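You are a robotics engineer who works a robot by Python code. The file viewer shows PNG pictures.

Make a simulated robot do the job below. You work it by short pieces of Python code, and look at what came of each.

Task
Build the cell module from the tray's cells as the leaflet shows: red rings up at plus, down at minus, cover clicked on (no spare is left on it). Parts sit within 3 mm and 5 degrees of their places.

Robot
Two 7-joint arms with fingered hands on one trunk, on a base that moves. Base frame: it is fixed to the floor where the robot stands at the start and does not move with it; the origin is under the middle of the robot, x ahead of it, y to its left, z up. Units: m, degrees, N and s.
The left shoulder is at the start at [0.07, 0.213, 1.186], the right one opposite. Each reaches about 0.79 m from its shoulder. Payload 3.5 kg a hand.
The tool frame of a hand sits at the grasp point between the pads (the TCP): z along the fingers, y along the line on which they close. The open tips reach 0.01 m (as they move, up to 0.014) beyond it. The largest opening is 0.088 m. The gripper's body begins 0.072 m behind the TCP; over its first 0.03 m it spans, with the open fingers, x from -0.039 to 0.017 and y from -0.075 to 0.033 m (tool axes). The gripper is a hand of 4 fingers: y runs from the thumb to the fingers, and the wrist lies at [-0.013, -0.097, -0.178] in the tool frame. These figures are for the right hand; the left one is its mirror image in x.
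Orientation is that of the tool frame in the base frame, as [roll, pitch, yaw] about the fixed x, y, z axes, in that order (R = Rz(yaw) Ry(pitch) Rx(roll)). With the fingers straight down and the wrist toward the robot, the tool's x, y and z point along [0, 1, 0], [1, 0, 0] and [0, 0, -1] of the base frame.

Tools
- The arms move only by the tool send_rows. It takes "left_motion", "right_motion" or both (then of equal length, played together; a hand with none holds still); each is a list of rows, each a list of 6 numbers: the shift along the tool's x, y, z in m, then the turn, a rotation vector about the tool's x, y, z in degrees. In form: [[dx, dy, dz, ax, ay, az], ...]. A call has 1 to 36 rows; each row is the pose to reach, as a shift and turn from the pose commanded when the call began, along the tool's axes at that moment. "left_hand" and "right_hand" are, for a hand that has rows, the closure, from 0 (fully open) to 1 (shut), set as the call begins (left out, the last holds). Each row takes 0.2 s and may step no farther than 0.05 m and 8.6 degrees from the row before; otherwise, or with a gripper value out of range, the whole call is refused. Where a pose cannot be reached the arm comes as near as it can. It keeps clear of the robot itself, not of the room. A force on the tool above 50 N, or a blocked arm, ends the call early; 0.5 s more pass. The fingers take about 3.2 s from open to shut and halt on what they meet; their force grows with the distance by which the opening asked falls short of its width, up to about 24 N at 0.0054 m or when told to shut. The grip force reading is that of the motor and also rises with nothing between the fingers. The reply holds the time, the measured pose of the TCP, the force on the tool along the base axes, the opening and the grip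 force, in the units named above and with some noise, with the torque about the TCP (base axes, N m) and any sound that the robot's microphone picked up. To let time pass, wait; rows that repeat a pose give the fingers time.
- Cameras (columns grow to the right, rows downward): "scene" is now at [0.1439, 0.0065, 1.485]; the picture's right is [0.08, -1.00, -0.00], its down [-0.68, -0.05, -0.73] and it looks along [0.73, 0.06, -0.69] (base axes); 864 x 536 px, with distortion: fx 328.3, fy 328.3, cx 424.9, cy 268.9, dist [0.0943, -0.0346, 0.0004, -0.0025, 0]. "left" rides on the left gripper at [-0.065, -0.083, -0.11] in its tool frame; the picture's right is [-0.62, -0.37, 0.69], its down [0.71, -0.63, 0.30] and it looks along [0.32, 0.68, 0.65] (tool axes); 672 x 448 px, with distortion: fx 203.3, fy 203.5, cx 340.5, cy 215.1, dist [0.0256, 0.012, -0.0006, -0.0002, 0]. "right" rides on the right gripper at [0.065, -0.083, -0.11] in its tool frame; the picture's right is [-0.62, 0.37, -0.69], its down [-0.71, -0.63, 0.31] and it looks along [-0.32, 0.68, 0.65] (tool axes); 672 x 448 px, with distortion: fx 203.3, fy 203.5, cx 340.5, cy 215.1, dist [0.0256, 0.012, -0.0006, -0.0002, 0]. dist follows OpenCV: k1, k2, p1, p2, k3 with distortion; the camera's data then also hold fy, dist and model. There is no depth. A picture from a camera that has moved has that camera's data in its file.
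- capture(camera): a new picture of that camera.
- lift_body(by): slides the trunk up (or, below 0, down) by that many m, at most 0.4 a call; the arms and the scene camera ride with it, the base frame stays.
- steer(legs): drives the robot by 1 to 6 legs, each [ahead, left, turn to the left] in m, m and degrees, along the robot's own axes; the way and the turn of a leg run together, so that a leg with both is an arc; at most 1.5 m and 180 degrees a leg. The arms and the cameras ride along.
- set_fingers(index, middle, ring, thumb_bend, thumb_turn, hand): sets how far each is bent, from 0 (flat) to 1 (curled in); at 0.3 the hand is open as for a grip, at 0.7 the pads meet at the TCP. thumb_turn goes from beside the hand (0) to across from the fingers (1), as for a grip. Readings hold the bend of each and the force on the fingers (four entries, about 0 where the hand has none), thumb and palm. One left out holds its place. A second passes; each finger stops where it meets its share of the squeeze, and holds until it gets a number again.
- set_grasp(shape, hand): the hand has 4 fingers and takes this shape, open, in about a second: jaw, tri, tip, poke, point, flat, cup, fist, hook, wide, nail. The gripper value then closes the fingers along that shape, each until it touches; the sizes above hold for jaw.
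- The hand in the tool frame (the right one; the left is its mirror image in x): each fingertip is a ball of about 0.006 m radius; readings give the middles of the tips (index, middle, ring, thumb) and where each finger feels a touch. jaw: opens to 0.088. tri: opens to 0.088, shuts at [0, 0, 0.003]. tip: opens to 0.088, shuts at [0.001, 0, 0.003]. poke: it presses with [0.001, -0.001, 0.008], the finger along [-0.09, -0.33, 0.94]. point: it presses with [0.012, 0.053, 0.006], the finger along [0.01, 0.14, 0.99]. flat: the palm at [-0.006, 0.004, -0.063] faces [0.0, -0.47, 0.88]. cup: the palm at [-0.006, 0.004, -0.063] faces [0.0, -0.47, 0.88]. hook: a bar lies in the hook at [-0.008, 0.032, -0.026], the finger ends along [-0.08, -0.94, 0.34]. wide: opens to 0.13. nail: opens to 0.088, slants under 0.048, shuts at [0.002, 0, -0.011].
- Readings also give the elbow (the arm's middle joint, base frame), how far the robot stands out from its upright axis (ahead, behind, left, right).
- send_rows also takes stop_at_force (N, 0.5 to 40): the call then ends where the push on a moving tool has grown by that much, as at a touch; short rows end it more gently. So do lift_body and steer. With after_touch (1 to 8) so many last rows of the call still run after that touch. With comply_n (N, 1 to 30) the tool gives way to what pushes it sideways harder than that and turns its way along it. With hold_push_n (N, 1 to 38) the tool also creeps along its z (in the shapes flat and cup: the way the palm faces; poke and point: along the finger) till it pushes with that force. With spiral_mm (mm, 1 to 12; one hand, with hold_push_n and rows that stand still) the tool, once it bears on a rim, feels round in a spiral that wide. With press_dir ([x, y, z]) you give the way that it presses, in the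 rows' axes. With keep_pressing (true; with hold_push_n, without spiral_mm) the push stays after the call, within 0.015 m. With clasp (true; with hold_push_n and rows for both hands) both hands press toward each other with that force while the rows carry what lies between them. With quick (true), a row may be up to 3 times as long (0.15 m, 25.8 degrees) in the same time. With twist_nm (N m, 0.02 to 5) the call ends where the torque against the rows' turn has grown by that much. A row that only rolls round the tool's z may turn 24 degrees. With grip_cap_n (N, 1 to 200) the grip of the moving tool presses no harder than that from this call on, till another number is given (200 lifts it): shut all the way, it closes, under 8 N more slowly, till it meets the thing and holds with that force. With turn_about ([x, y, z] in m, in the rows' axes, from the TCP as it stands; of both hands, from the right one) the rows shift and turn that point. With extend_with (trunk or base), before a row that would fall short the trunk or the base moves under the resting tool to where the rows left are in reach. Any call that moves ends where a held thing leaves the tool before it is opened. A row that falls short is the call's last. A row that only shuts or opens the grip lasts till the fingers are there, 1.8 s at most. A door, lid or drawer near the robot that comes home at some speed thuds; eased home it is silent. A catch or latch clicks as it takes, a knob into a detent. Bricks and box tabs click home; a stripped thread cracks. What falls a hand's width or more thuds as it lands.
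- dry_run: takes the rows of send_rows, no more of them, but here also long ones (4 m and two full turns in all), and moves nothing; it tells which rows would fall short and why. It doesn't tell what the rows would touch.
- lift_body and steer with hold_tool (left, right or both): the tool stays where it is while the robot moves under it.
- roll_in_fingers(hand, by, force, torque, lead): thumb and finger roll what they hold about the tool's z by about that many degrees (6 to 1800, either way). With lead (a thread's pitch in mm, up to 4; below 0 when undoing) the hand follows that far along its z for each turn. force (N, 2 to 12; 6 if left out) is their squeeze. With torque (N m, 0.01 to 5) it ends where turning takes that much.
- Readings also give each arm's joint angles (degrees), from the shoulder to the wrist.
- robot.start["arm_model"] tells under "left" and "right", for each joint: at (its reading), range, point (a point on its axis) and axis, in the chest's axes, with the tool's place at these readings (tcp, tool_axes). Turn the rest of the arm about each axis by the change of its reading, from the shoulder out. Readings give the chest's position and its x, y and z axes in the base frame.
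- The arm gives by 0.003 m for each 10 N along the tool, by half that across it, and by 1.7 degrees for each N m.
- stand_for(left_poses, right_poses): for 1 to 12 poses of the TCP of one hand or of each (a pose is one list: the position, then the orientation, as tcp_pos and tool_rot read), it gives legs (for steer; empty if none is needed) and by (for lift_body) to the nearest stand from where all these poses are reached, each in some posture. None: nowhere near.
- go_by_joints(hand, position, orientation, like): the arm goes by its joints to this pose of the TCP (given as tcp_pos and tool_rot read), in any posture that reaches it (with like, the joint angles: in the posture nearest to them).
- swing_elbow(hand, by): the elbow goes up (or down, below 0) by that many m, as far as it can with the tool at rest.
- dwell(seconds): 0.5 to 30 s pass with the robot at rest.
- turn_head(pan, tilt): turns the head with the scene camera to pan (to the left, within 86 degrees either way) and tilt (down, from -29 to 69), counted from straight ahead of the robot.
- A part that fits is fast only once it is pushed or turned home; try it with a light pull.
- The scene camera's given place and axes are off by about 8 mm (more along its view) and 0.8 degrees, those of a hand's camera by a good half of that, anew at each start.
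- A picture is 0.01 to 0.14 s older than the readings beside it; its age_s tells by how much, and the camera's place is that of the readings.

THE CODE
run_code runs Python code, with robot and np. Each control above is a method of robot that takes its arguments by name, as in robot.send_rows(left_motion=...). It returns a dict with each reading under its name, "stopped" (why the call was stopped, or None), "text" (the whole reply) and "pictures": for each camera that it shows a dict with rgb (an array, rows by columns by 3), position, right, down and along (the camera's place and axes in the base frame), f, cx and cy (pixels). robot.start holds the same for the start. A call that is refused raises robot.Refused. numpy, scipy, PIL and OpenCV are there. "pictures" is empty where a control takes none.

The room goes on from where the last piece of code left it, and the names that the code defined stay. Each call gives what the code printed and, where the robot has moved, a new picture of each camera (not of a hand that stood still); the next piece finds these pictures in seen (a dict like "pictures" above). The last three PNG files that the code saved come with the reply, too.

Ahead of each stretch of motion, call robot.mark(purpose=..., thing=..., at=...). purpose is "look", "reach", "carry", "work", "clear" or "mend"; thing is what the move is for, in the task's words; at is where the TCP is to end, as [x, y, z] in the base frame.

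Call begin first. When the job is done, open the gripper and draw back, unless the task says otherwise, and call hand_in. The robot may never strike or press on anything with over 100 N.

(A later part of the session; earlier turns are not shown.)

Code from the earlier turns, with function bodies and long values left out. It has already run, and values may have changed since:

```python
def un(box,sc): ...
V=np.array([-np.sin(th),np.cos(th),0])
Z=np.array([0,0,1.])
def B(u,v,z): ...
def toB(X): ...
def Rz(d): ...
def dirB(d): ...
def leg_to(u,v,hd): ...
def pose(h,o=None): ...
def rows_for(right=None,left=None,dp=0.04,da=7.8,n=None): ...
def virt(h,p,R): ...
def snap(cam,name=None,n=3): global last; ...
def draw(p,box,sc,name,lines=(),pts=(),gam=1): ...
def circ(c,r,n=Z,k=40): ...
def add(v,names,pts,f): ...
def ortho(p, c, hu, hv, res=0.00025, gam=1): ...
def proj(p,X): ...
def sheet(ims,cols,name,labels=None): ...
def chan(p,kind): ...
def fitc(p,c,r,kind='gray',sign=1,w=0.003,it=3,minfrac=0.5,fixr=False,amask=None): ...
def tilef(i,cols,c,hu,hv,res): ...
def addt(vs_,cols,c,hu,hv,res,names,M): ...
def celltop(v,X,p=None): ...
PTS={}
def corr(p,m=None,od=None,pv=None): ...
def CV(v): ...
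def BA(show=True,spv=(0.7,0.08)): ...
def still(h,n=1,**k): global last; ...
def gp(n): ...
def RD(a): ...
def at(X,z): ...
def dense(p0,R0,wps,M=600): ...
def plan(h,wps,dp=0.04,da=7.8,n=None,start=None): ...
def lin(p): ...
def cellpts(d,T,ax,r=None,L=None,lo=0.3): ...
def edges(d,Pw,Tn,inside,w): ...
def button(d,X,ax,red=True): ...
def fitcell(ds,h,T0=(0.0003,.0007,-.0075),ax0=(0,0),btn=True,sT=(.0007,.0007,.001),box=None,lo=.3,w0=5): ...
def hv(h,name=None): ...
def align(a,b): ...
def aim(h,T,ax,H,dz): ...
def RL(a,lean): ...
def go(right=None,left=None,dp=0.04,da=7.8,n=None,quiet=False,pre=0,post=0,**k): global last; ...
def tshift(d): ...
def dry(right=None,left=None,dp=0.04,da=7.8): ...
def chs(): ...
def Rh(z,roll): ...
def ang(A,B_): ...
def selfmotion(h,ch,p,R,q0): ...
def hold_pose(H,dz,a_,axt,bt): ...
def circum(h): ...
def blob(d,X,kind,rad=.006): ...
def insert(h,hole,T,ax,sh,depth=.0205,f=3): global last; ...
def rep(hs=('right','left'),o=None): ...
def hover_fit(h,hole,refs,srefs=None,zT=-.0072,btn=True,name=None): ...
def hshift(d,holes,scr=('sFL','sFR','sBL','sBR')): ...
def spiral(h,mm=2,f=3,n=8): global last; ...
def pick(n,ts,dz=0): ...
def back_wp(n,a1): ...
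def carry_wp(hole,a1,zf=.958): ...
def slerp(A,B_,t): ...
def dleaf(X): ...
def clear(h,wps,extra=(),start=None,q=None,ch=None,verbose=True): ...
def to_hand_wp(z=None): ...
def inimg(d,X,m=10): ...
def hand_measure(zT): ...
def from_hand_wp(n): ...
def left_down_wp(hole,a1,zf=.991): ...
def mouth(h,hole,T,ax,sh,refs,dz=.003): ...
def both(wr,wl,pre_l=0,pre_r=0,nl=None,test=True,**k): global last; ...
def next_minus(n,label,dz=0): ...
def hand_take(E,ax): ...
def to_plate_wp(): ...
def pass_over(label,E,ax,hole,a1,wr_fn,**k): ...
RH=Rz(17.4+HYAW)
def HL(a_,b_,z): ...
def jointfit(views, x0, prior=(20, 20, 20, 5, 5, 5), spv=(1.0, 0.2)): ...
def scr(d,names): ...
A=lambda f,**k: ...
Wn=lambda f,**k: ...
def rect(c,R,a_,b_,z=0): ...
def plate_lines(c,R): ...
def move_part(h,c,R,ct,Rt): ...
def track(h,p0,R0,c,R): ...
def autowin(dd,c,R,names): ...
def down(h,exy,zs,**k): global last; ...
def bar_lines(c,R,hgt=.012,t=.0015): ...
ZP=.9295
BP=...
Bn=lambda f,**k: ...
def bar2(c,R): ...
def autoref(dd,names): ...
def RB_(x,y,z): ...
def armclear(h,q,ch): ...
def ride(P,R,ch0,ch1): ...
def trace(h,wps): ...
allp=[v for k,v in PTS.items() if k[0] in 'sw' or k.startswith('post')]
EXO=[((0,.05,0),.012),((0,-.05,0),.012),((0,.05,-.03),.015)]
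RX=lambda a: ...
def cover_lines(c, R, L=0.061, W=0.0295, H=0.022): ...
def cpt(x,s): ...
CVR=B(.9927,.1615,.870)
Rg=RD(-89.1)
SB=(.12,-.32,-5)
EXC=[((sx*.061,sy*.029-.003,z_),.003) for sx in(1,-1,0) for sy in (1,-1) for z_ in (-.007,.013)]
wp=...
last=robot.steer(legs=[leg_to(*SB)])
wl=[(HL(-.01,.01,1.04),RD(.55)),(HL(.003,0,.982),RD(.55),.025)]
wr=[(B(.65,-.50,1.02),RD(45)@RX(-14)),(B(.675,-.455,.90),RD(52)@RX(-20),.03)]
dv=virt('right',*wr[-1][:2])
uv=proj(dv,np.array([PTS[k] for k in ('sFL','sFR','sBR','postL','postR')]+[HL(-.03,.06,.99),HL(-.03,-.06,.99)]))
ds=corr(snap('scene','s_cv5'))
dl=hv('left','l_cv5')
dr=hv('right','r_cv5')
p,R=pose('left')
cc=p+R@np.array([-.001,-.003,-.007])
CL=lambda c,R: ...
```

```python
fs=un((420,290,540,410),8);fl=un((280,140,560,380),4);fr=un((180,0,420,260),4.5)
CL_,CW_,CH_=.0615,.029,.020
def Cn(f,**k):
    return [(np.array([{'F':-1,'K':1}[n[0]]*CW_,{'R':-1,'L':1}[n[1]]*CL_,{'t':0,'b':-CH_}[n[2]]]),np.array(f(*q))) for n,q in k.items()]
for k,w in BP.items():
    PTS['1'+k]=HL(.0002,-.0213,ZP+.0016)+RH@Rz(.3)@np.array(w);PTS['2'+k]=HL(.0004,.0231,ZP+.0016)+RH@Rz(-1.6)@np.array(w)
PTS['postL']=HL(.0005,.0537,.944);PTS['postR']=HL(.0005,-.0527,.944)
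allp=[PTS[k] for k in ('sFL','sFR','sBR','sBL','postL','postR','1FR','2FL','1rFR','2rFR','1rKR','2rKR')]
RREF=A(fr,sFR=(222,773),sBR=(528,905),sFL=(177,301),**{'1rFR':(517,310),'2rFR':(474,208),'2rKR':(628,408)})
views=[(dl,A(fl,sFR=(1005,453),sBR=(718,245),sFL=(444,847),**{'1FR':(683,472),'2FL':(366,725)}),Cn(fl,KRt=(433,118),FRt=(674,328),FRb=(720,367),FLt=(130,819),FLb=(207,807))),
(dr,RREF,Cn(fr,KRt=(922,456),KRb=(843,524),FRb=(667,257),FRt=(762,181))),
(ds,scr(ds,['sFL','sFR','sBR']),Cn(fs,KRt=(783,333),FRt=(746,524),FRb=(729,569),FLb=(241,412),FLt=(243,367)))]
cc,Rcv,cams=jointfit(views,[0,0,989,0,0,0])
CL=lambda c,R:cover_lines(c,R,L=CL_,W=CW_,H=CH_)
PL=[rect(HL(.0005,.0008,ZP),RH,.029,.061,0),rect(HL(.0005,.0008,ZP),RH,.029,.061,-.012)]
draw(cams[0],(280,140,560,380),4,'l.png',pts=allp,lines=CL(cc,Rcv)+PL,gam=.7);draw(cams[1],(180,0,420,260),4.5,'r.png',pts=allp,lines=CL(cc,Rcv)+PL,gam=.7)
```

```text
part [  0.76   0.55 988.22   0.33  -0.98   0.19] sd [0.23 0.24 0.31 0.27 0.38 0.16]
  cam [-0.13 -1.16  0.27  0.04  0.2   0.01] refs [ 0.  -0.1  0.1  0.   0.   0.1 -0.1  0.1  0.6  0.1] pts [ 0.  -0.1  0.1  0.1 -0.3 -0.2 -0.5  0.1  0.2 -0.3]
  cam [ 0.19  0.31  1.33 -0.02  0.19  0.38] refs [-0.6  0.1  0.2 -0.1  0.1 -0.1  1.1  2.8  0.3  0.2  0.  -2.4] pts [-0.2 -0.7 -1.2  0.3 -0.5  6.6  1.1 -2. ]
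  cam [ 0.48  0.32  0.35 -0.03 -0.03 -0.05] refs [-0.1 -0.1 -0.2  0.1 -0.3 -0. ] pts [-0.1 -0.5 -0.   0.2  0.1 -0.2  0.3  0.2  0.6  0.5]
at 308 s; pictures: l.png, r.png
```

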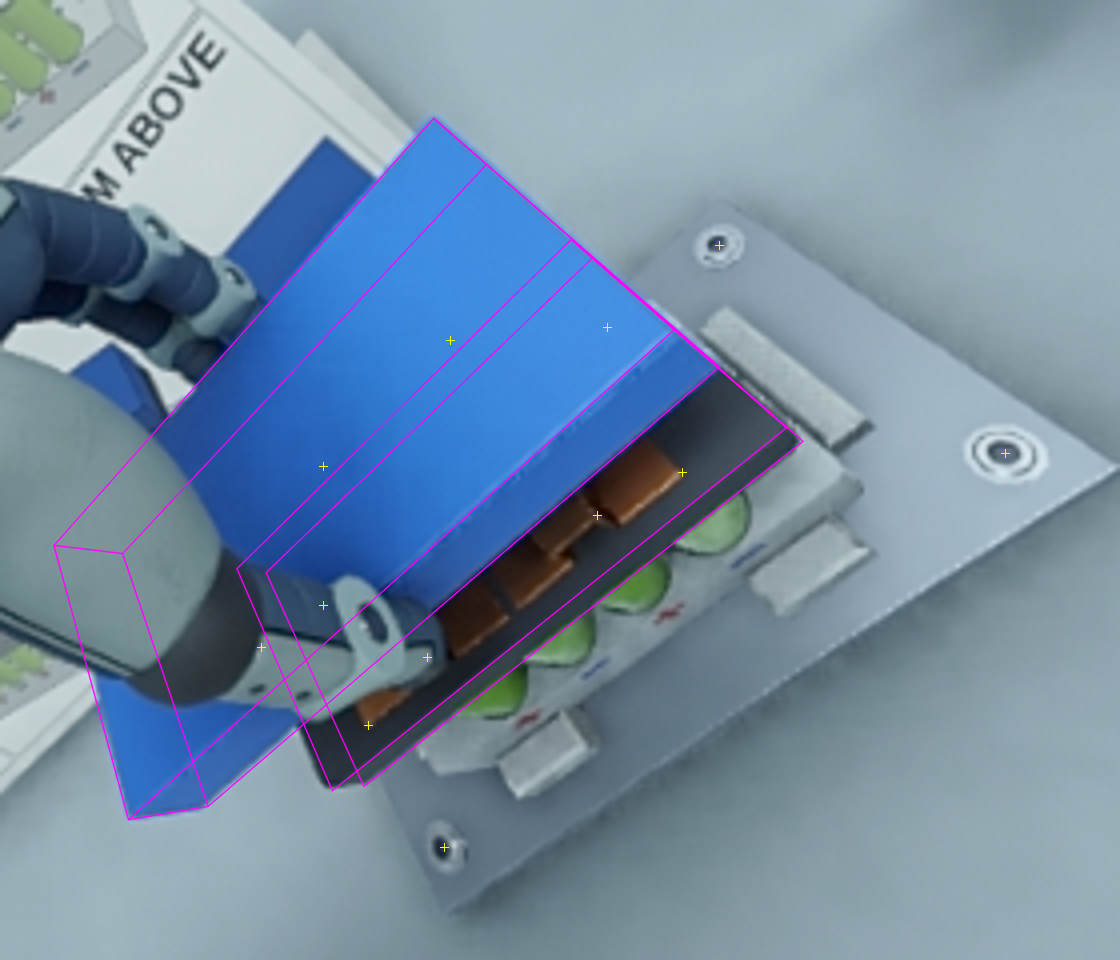

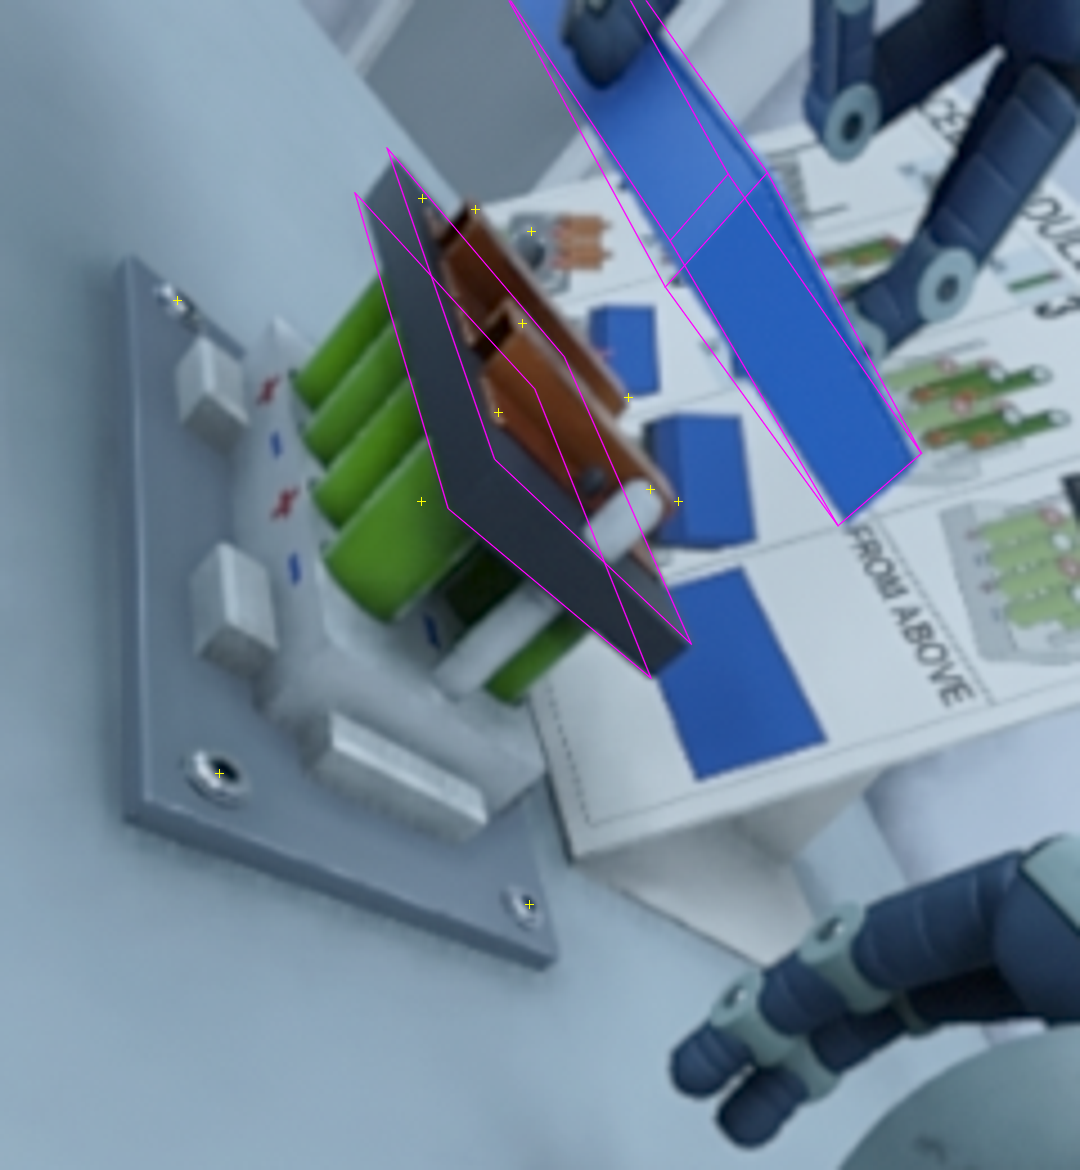

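```python
p0,R0=pose('left');rel=(R0.T@(cc-p0),R0.T@Rcv)
down('left',RH@np.array([-.0003,0,0]),[.005,.012,.017,.019],stop_at_force=3)
ds=corr(snap('scene','s_cv6'));dl=hv('left','l_cv6');dr=hv('right','r_cv6')
p,R=pose('left');cc=p+R@rel[0];Rcv=R@rel[1];print(RH.T@(cc-HL(0,0,0))*1e3)
draw(ds,(420,290,540,410),8,'s.png');draw(dl,(280,140,560,380),4,'l.png',gam=.8);draw(dr,(180,0,420,260),4.5,'r.png',gam=.8)
```

```text
t 309.7  {'left_touch': [[-0.0076, 0.0267, 0.004], [0.0071, 0.0272, 0.0037], None, [0.0002, -0.0332, 0.003]]} chestz 1.2554
  left [ 0.6578 -0.2811  0.963 ] y [1.    0.009 0.   ] z [ 0.    -0.002 -1.   ] F [-0.   0.2 -1. ] open 0.0544 ff [10.5, 8.9, 0.0, 0.0, 19.4, 0.1] q [111, 14, 50, 104, 54, 25, 3]
  went [  0.2023  -0.6922 -19.    ] torque [-0.0095  0.003   0.04  ]
[  0.9591  -0.1334 969.2241]
at 310 s; pictures: scene, left, s.png, l.png, r.png
```

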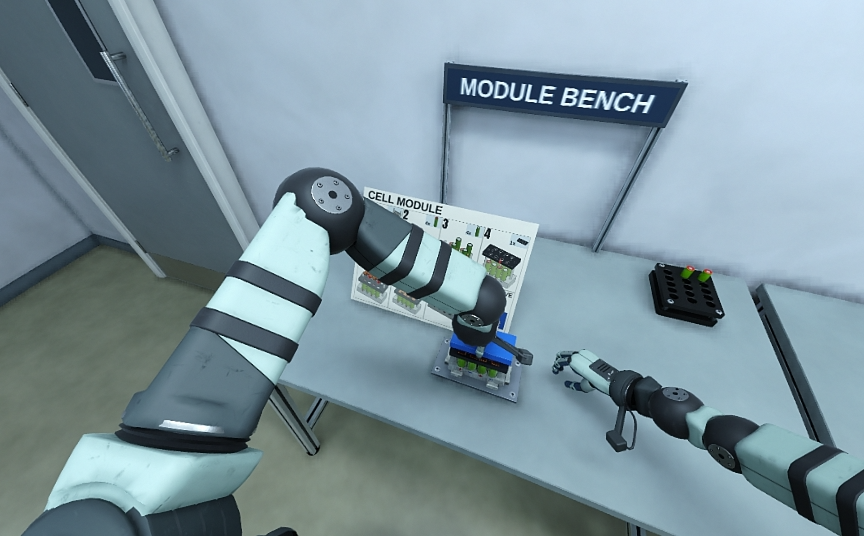

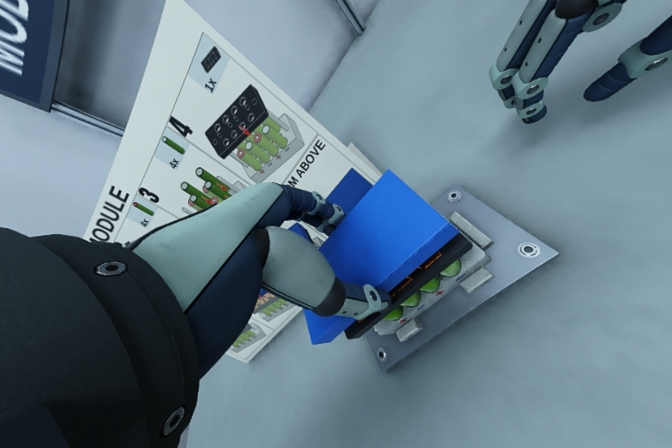

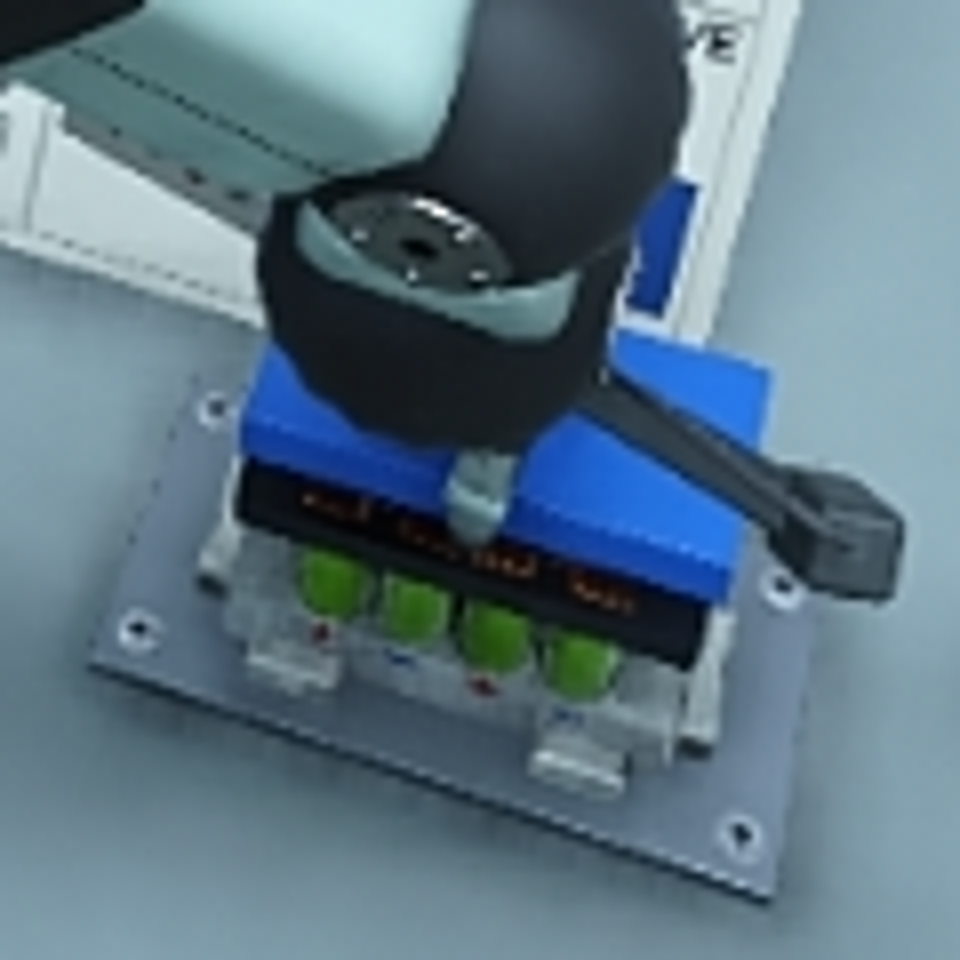

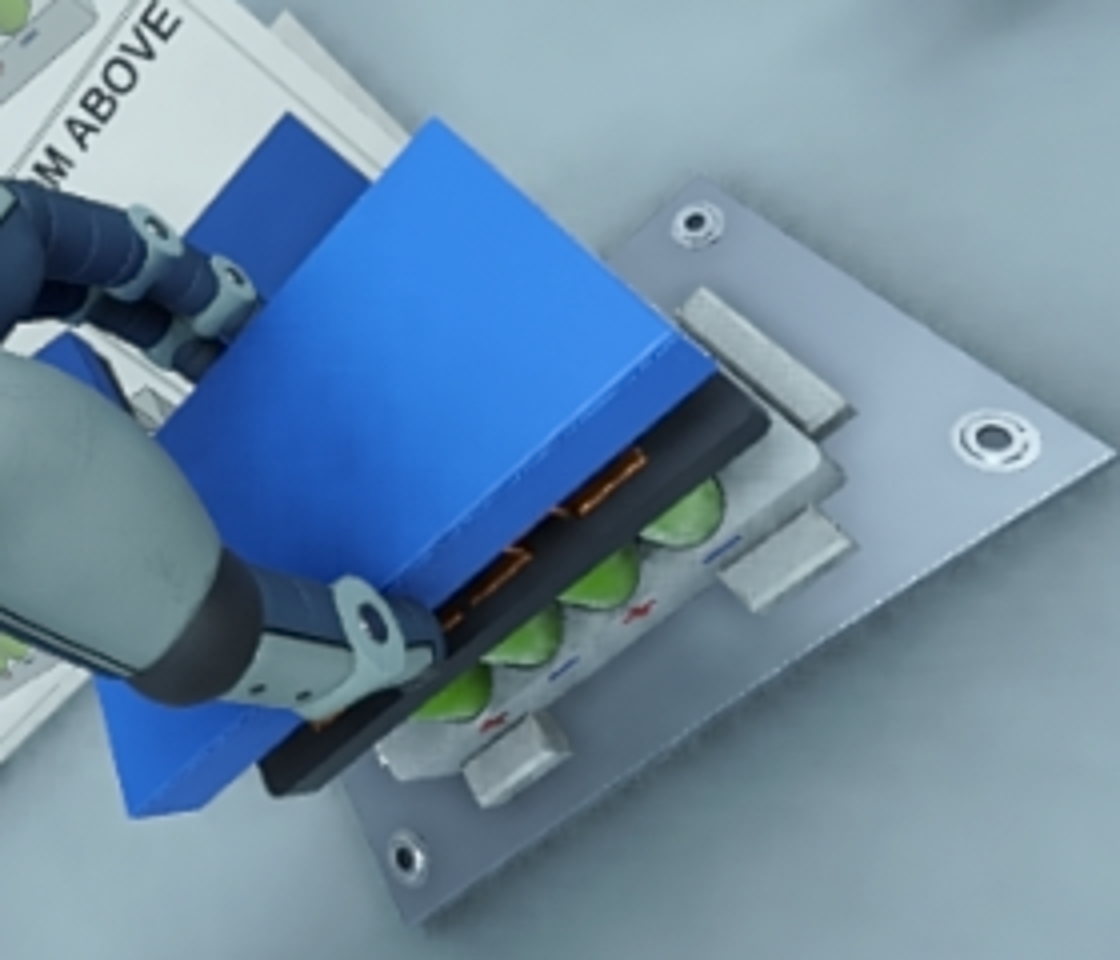

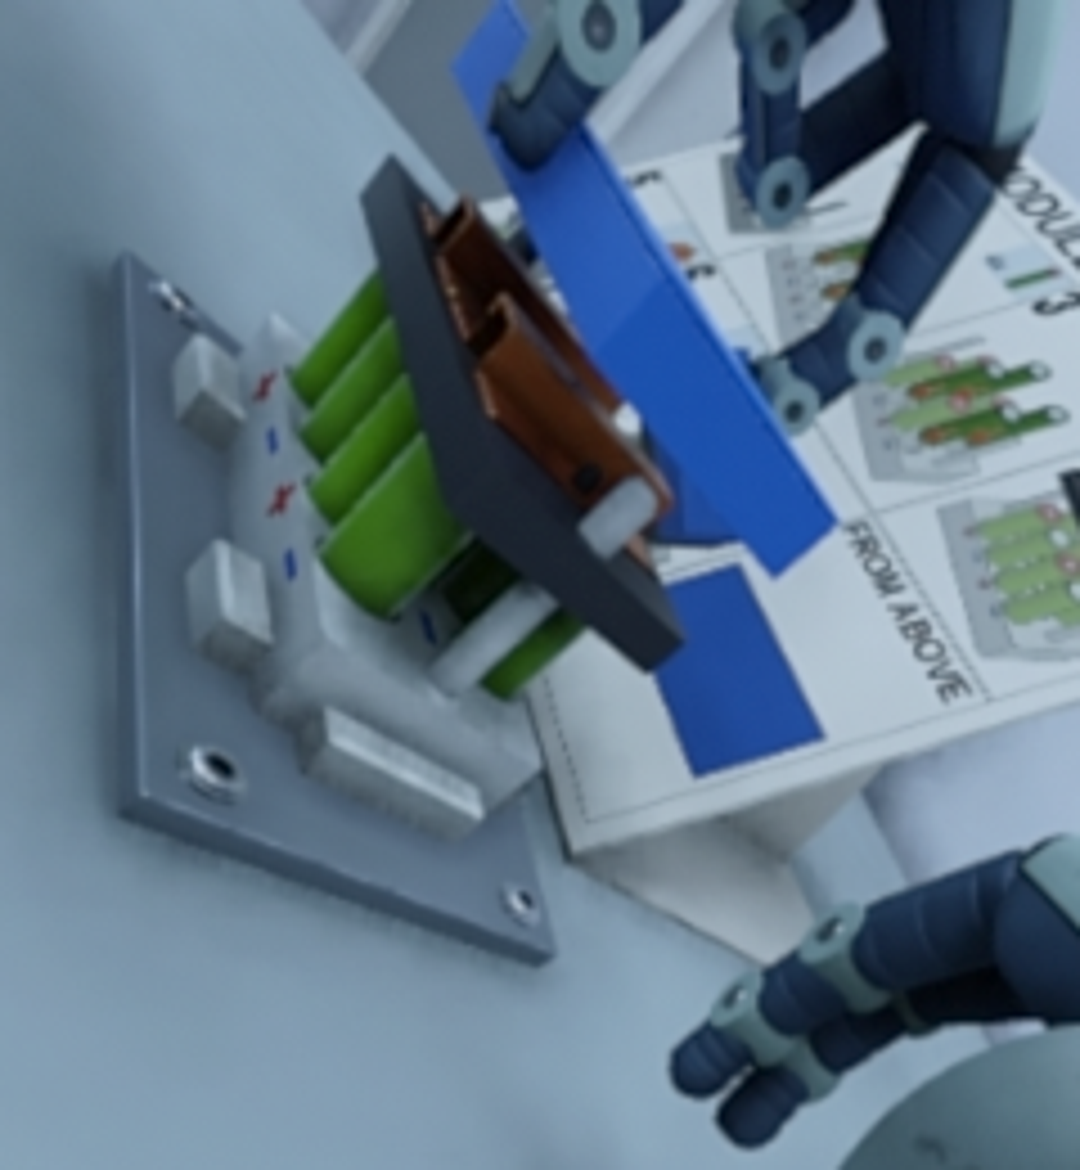

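```python
RREF=A(fr,sFR=(218,769),sBR=(524,901),sFL=(173,297),postR=(645,488))
LCV=Cn(fl,KRt=(435,116),FRt=(675,328),FRb=(720,367),FLt=(132,820),FLb=(205,807))
views=[(dl,A(fl,sFR=(994,439),sBR=(695,223),sFL=(404,858),**{'1FR':(647,460)}),LCV),
(dr,RREF,Cn(fr,KRt=(839,522),KRb=(777,578),FLb=(452,69),FRb=(591,356))),
(ds,scr(ds,['sFL','sFR','sBL']),Cn(fs,KRt=(773,373),FRb=(722,607),FLb=(241,455),FLt=(241,413)))]
cc,Rcv,cams=jointfit(views,[0,0,969,0,0,0])
draw(cams[1],(180,0,420,260),4.5,'r.png',pts=allp,lines=CL(cc,Rcv)+PL,gam=.7)
```

```text
part [  0.77  -0.17 971.25  -1.02   0.73  -0.45] sd [0.25 0.26 0.33 0.21 0.4  0.13]
  cam [-1.56 -1.75 -0.02 -0.04  0.39  0.01] refs [-0.1  0.1  0.2  0.3  0.6  0.1 -0.1 -0.3] pts [-0.1 -0.3 -0.5  0.1  1.   0.2 -1.7 -0.3  0.6  0.1]
  cam [-0.74 -0.83  0.6   0.07  0.5   0.08] refs [-0.2 -0.3  0.  -0.1  1.1  0.1  0.4  0.2] pts [ 1.7 -1.7 -1.8  0.5 -0.5 -0.1 -0.2  0.3]
  cam [ 0.25 -0.36  0.14 -0.01  0.    0.01] refs [-0.1  0.2 -0.2  0.3 -0.1  0.2] pts [-0.1 -0.3 -0.1 -0.1  0.2 -0.   0.6 -0.3]
at 310 s; pictures: r.png
```

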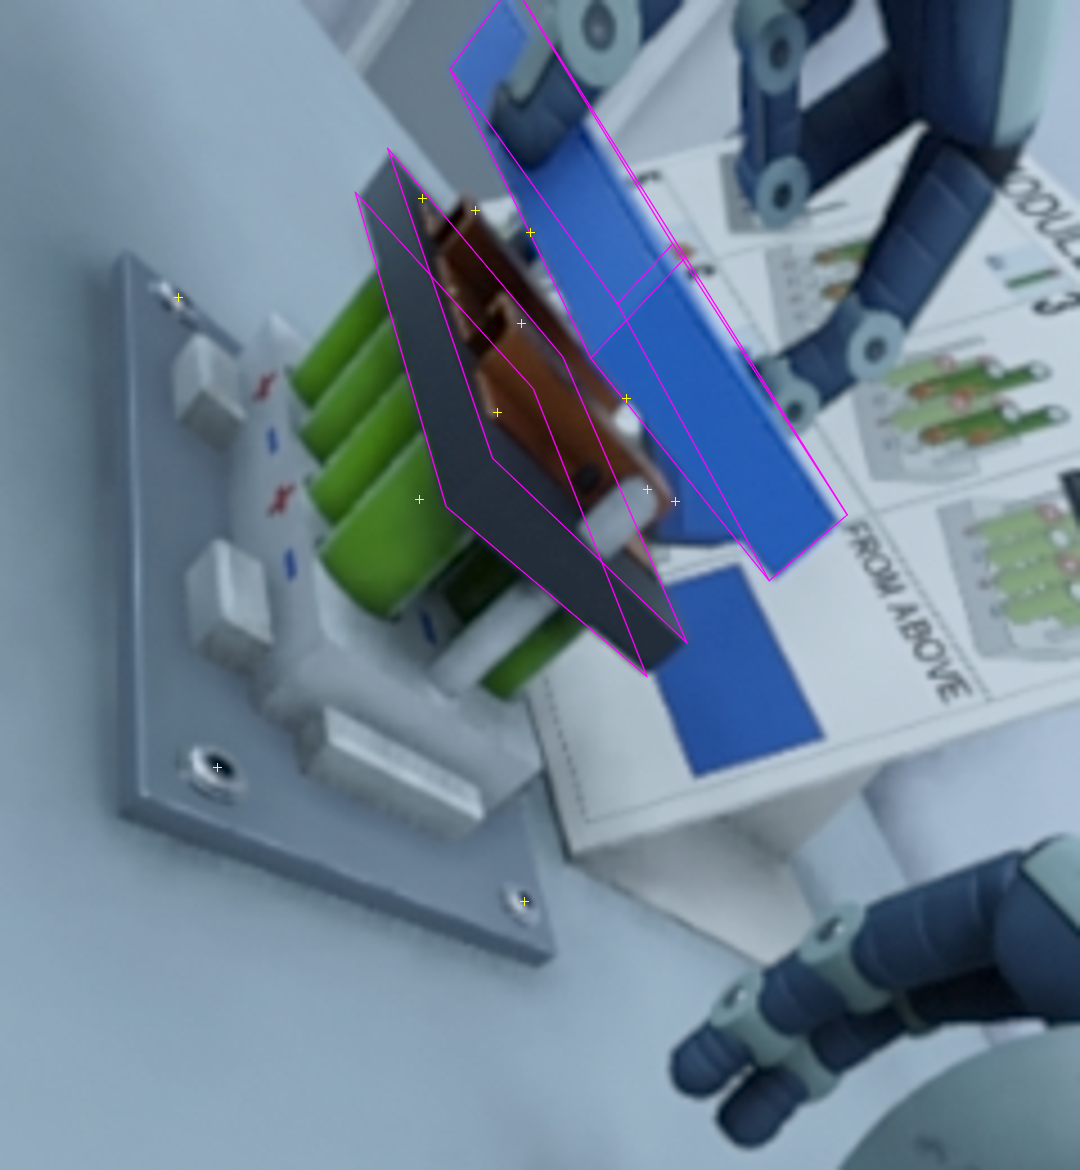

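```python
for CL_,CW_,CH_ in ((.061,.029,.018),(.061,.029,.017),(.061,.0285,.0175)):
    LCV=Cn(fl,KRt=(435,116),FRt=(675,328),FRb=(720,367),FLt=(132,820),FLb=(205,807))
    views=[(dl,A(fl,sFR=(994,439),sBR=(695,223),sFL=(404,858),**{'1FR':(647,460)}),LCV),
    (dr,RREF,Cn(fr,KRt=(839,522),KRb=(777,578),FLb=(452,69),FRb=(591,356))),
    (ds,scr(ds,['sFL','sFR','sBL']),Cn(fs,KRt=(773,373),FRb=(722,607),FLb=(241,455),FLt=(241,413)))]
    cc,Rcv,cams=jointfit(views,[0,0,969,0,0,0])
draw(cams[1],(180,0,420,260),4.5,'r.png',pts=allp,lines=CL(cc,Rcv)+PL,gam=.7)
```

```text
part [  0.78  -0.62 969.83  -1.04   0.58  -0.36] sd [0.24 0.25 0.27 0.17 0.3  0.12]
  cam [-0.88 -1.71  0.85 -0.07  0.38  0.05] refs [ 0.1 -0.   0.  -0.   0.2  0.5 -0.4 -0.3] pts [ 0.   0.1 -0.1  0.6  0.1 -0.3 -0.2 -0.5  0.1  0.1]
  cam [-0.33 -1.09  0.45  0.    0.42  0.11] refs [-0.3 -0.2 -0.  -0.1  1.   0.2  0.1  0.2] pts [ 0.3 -0.6 -1.4  0.1 -0.3 -0.2  0.1  0.2]
  cam [ 0.39 -0.09  0.41 -0.02 -0.   -0.  ] refs [-0.1  0.1 -0.3  0.2 -0.1  0.1] pts [-0.3 -0.1 -0.  -0.5  0.6 -0.1  1.   0.2]
part [  0.78  -0.75 969.16  -1.13   0.29  -0.4 ] sd [0.26 0.26 0.27 0.17 0.3  0.13]
  cam [-0.33 -1.71  1.17 -0.06  0.31  0.08] refs [ 0.3  0.  -0.  -0.1  0.1  0.7 -0.7 -0.2] pts [ 0.1  0.1  0.2  0.9 -0.2 -0.7  0.3 -0.5 -0.4  0.1]
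  cam [-0.14 -1.34  0.53 -0.05  0.37  0.11] refs [-0.3 -0.  -0.  -0.   1.   0.2  0.1  0.3] pts [-0.  -0.3 -0.9 -0.2 -0.1 -0.2  0.4  0.1]
  cam [ 0.45 -0.01  0.42 -0.02  0.    0.01] refs [-0.2  0.  -0.3  0.2 -0.1  0.1] pts [-0.3  0.   0.  -0.6  0.7 -0.2  1.   0.4]
part [  0.32  -0.87 969.57  -1.17   0.32  -0.35] sd [0.27 0.27 0.29 0.18 0.36 0.13]
  cam [-0.29 -1.89  1.28 -0.11  0.33  0.11] refs [ 0.3 -0.  -0.1 -0.2  0.   0.7 -0.7 -0.2] pts [ 0.5  0.3  0.   0.4 -0.1 -0.9  0.  -0.4 -0.1  0.1]
  cam [-0.13 -1.42  0.7  -0.03  0.38  0.07] refs [-0.4 -0.  -0.1  0.   1.   0.1  0.1  0.3] pts [ 0.  -1.1 -1.3 -0.6 -0.1 -0.1  0.5  0.3]
  cam [ 0.51  0.05  0.43 -0.02  0.01  0.05] refs [-0.2  0.  -0.3  0.1 -0.2  0. ] pts [-0.3  0.2  0.1 -0.7  0.7 -0.2  1.   0.3]
at 310 s; pictures: r.png
```

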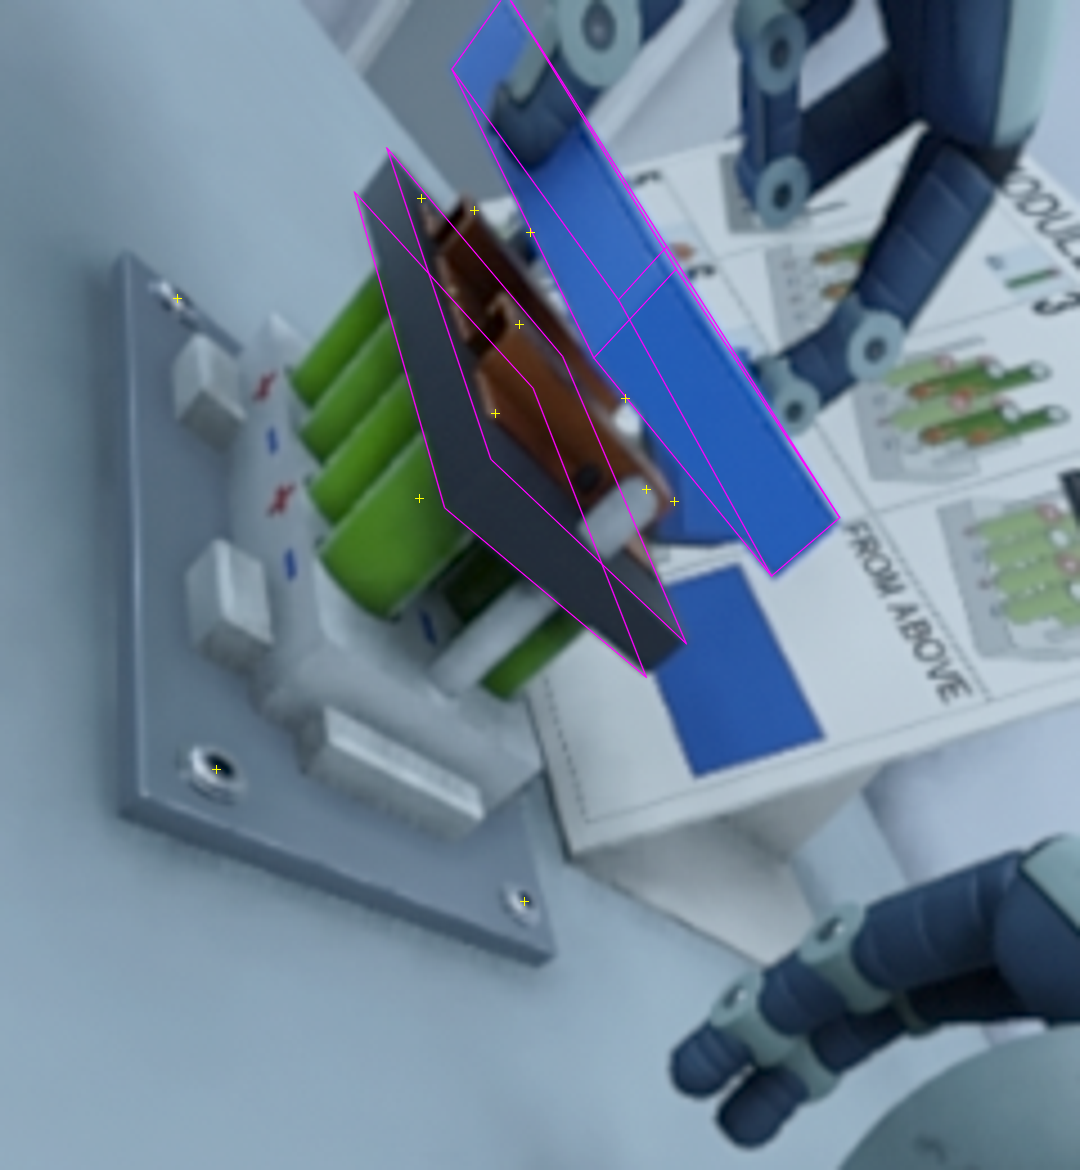

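```python
CL_,CW_,CH_=.061,.029,.018
p0,R0=pose('left');cc=HL(.0006,-.0007,.9698);rel=(R0.T@(cc-p0),R0.T@Rcv)
exy=RH@np.array([-.0001,.001,0]);rv=R0.T@(RH@np.array([.7,0,.2]))
rows=[[float(x) for x in np.r_[R0.T@(exy-z*Z),rv]] for z in (.002,.005,.009,.013,.017,.020,.023,.025)]
last=robot.send_rows(left_motion=rows,stop_at_force=4);rep(['left']);print(toB(last['left_torque']),[l for l in last['text'].split('\n') if 'sound' in l or 'click' in l or 'heard' in l])
ds=corr(snap('scene','s_cv7'));dl=hv('left','l_cv7');dr=hv('right','r_cv7')
p,R=pose('left');cc=p+R@rel[0];Rcv=R@rel[1];print(RH.T@(cc-HL(0,0,0))*1e3)
draw(ds,(420,290,540,410),8,'s.png');draw(dl,(280,140,560,380),4,'l.png',gam=.8);draw(dr,(180,0,420,260),4.5,'r.png',gam=.8)
```

```text
t 312.0 STOPPED stopped in row 8 (left hand): the force on the tool changed by as much as was asked; the c {'left_touch': [[-0.0068, 0.0276, 0.004], [0.0076, 0.0266, 0.0045], None, [-0.0003, -0.0324, 0.0028]], 'heard': 'snap'} chestz 1.2554
  left [ 0.6584 -0.2814  0.942 ] y [1.    0.017 0.002] z [ 0.002  0.007 -1.   ] F [ 1.2 -0.2 -0.9] open 0.0545 ff [10.6, 9.0, 0.0, 0.0, 19.4, 0.0] q [107, 13, 50, 102, 53, 28, 2]
[ 0.0011 -0.0632  0.    ] ['heard: snap']
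[  1.2412  -1.0992 948.7765]
at 312 s; pictures: scene, left, s.png, l.png, r.png
```

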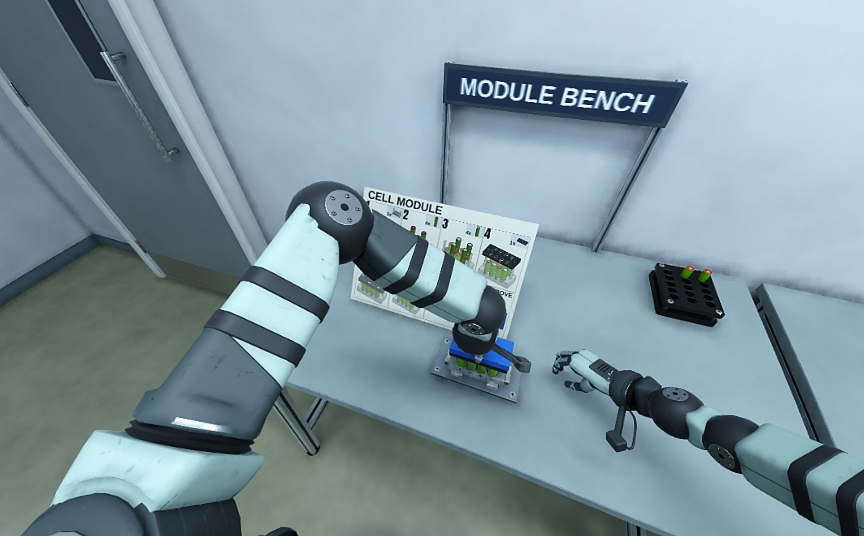

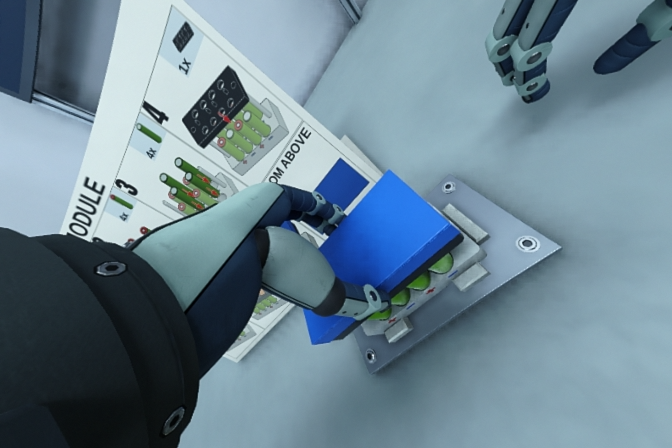

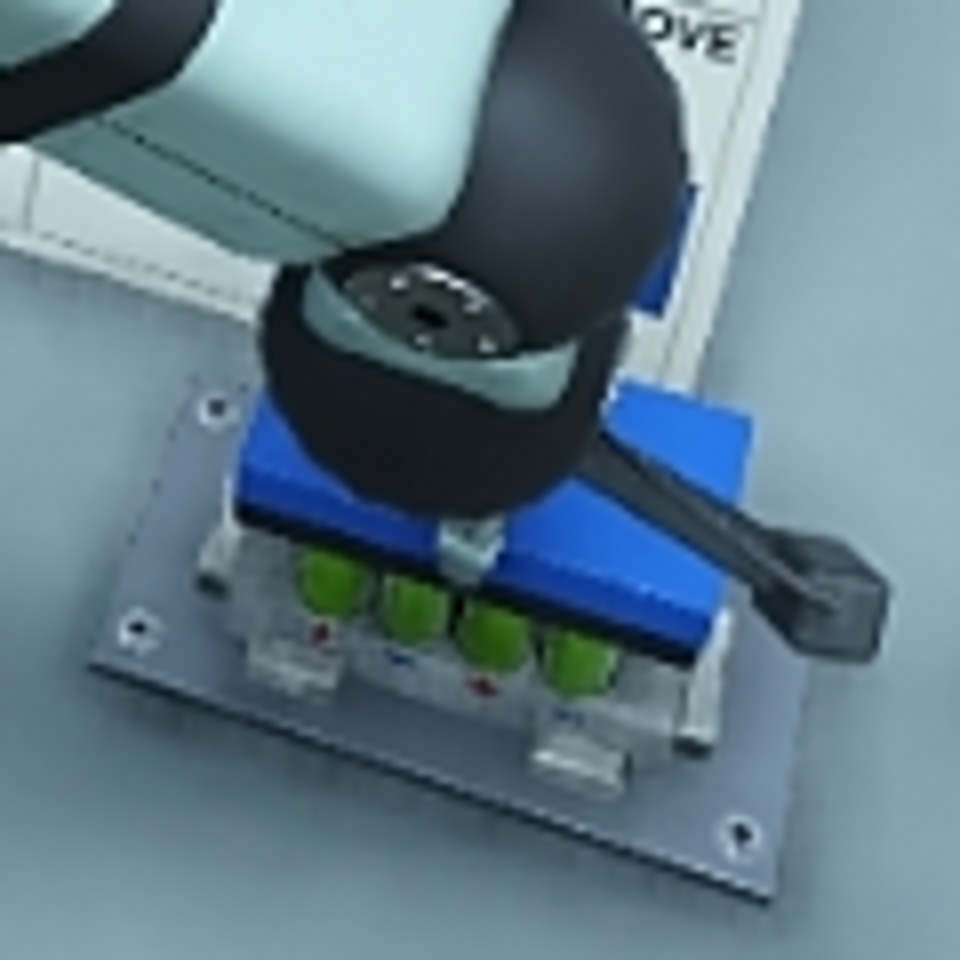

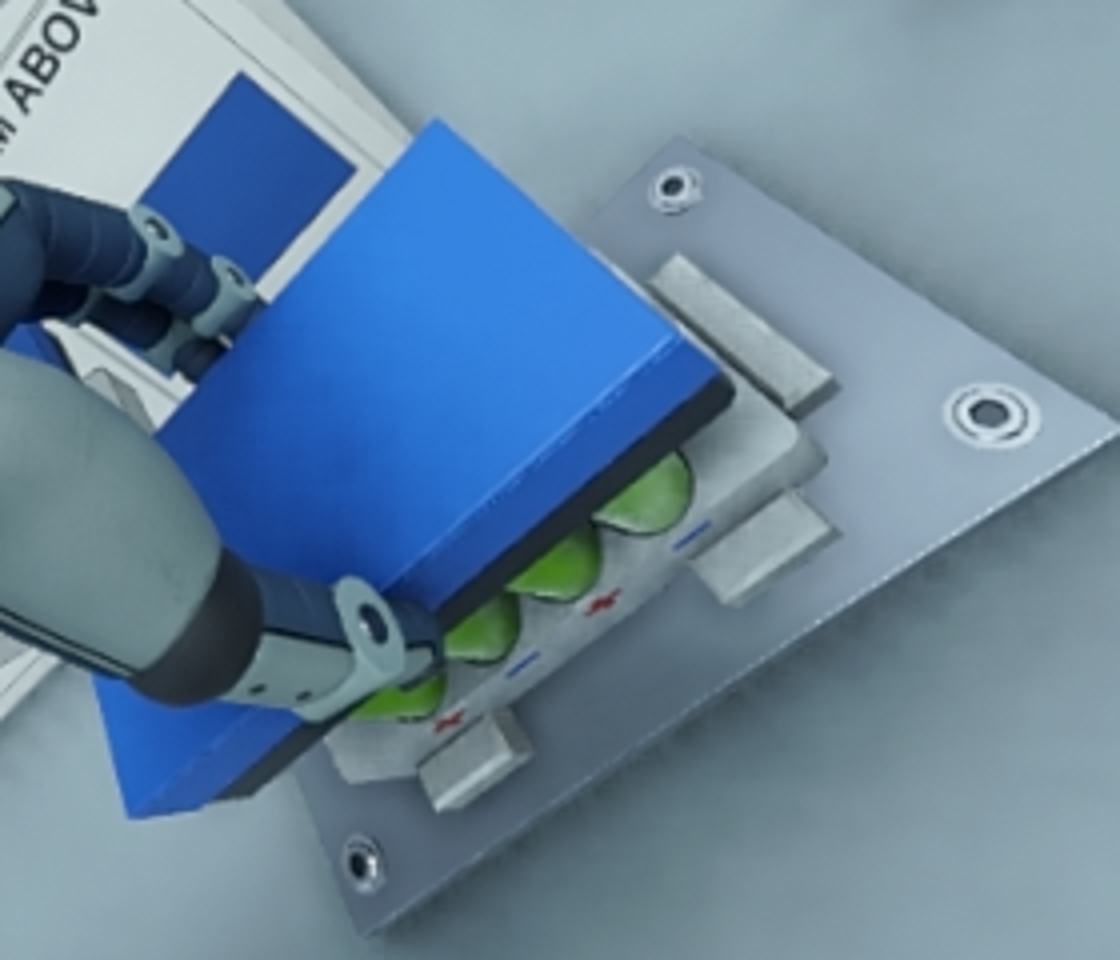

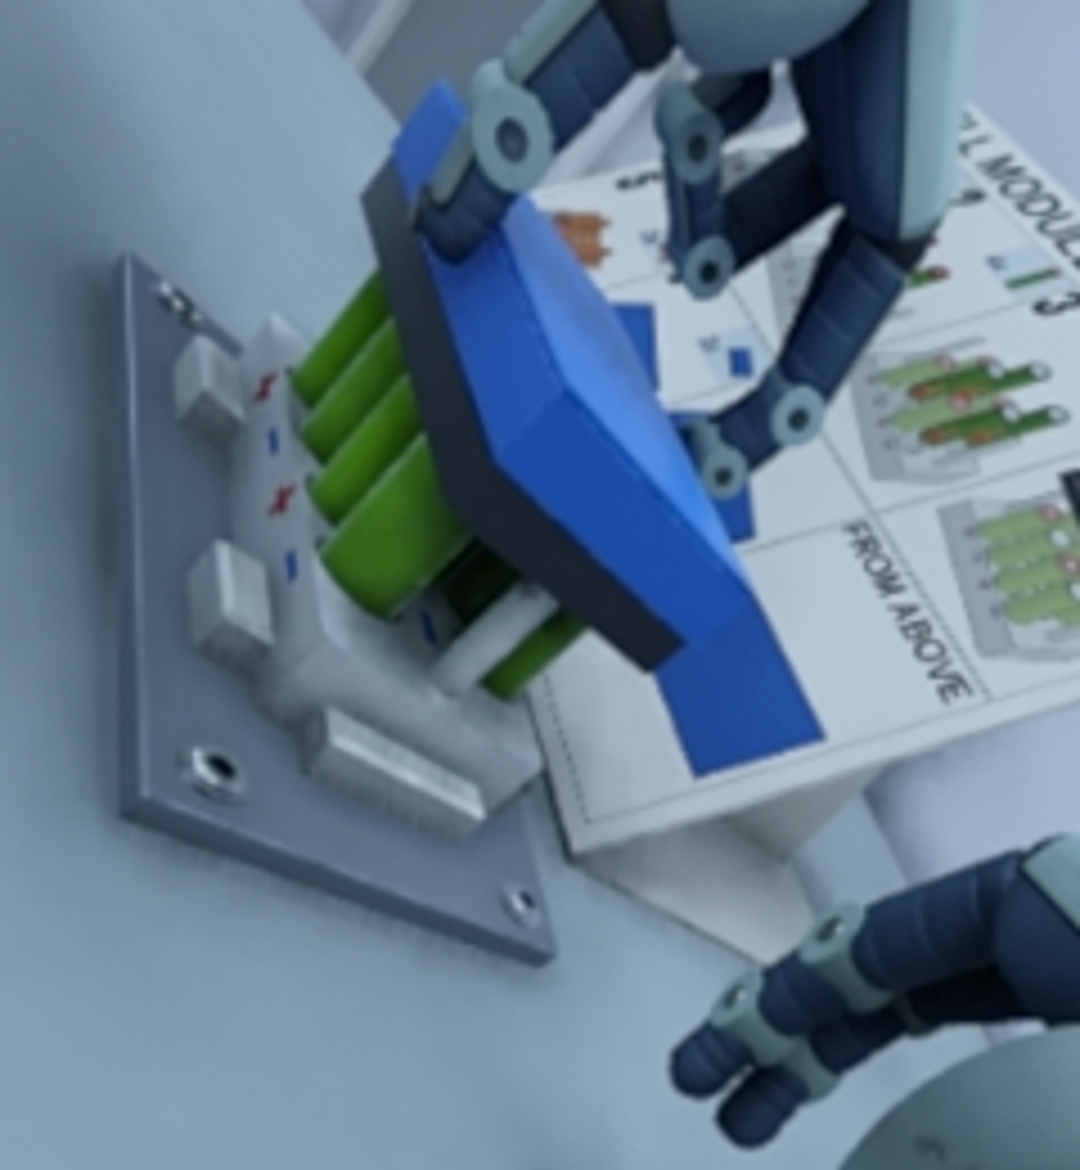

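```python
robot.mark(purpose='work',thing='cover',at=[float(x) for x in pose('left')[0]])
pz0=pose('left')[0].copy()
down('left',np.zeros(3),[.002,.004,.006,.007],stop_at_force=12)
print(last['text'][:900])
dr=hv('right','r_cv8');draw(dr,(180,0,420,260),4.5,'r.png',gam=.8)
```

```text
t 313.0  {'left_touch': [[-0.0058, 0.0258, 0.0029], [0.0071, 0.0262, 0.0025], None, [-0.0002, -0.0331, 0.002]]} chestz 1.2569
  left [ 0.6585 -0.2806  0.941 ] y [1.    0.017 0.007] z [ 0.007  0.014 -1.   ] F [ 0.8  1.5 10.2] open 0.0514 ff [11.2, 8.8, 0.1, 0.1, 20.2, 0.0] q [107, 12, 49, 101, 53, 28, 2]
  went [ 0.1438  0.7933 -1.    ] torque [ 0.0286 -0.009   0.1   ]
time: 313.0
left_tcp_pos: [0.7123, -0.0708, 0.941]
left_tool_rot: [179.6, -0.8, 108.4]
left_wrist_force: [0.3, 1.7, 10.2]
left_torque: [0.03, 0.0, 0.1]
left_opening: 0.0514
left_finger_force: 21.8
left_shape: tri
left_bend: [0.49, 0.49, 1.0, 0.45, 0.99]
left_finger forces: [11.2, 8.8, 0.1, 0.1, 20.2, 0.0]
left_fingertips: [[-0.0073, 0.0286, 0.0033], [0.0064, 0.0305, 0.0033], [0.0217, -0.0033, -0.0566], [0.0003, -0.0359, 0.0033]]
left_touch: [[-0.0058, 0.0258, 0.0029], [0.0071, 0.0262, 0.0025], -, [-0.0002, -0.0331, 0.002]]
left_joint angles: [106.8, 12.2, 49.4, 100.8, 53.1, 27.6, 2.2]
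left_elbow: [0.5018, 0.0538, 1.3239]
right_tcp_pos: [0.7769, -0.2317, 0.9006]
right_tool_rot: [160.1, 0.1, 159.5]
right_wrist_force: [-0.4, -0.7, -0.6]
right_torque: [-0.02, -0.01, -0.01]
right_opening: 0.0168
right_finger_force: 0.1
right_shape: tri
right_bend: [0.61, 0.62, 0.95, 0.63, 1.0]
right_finger fo
at 313 s; pictures: scene, left, r.png
```

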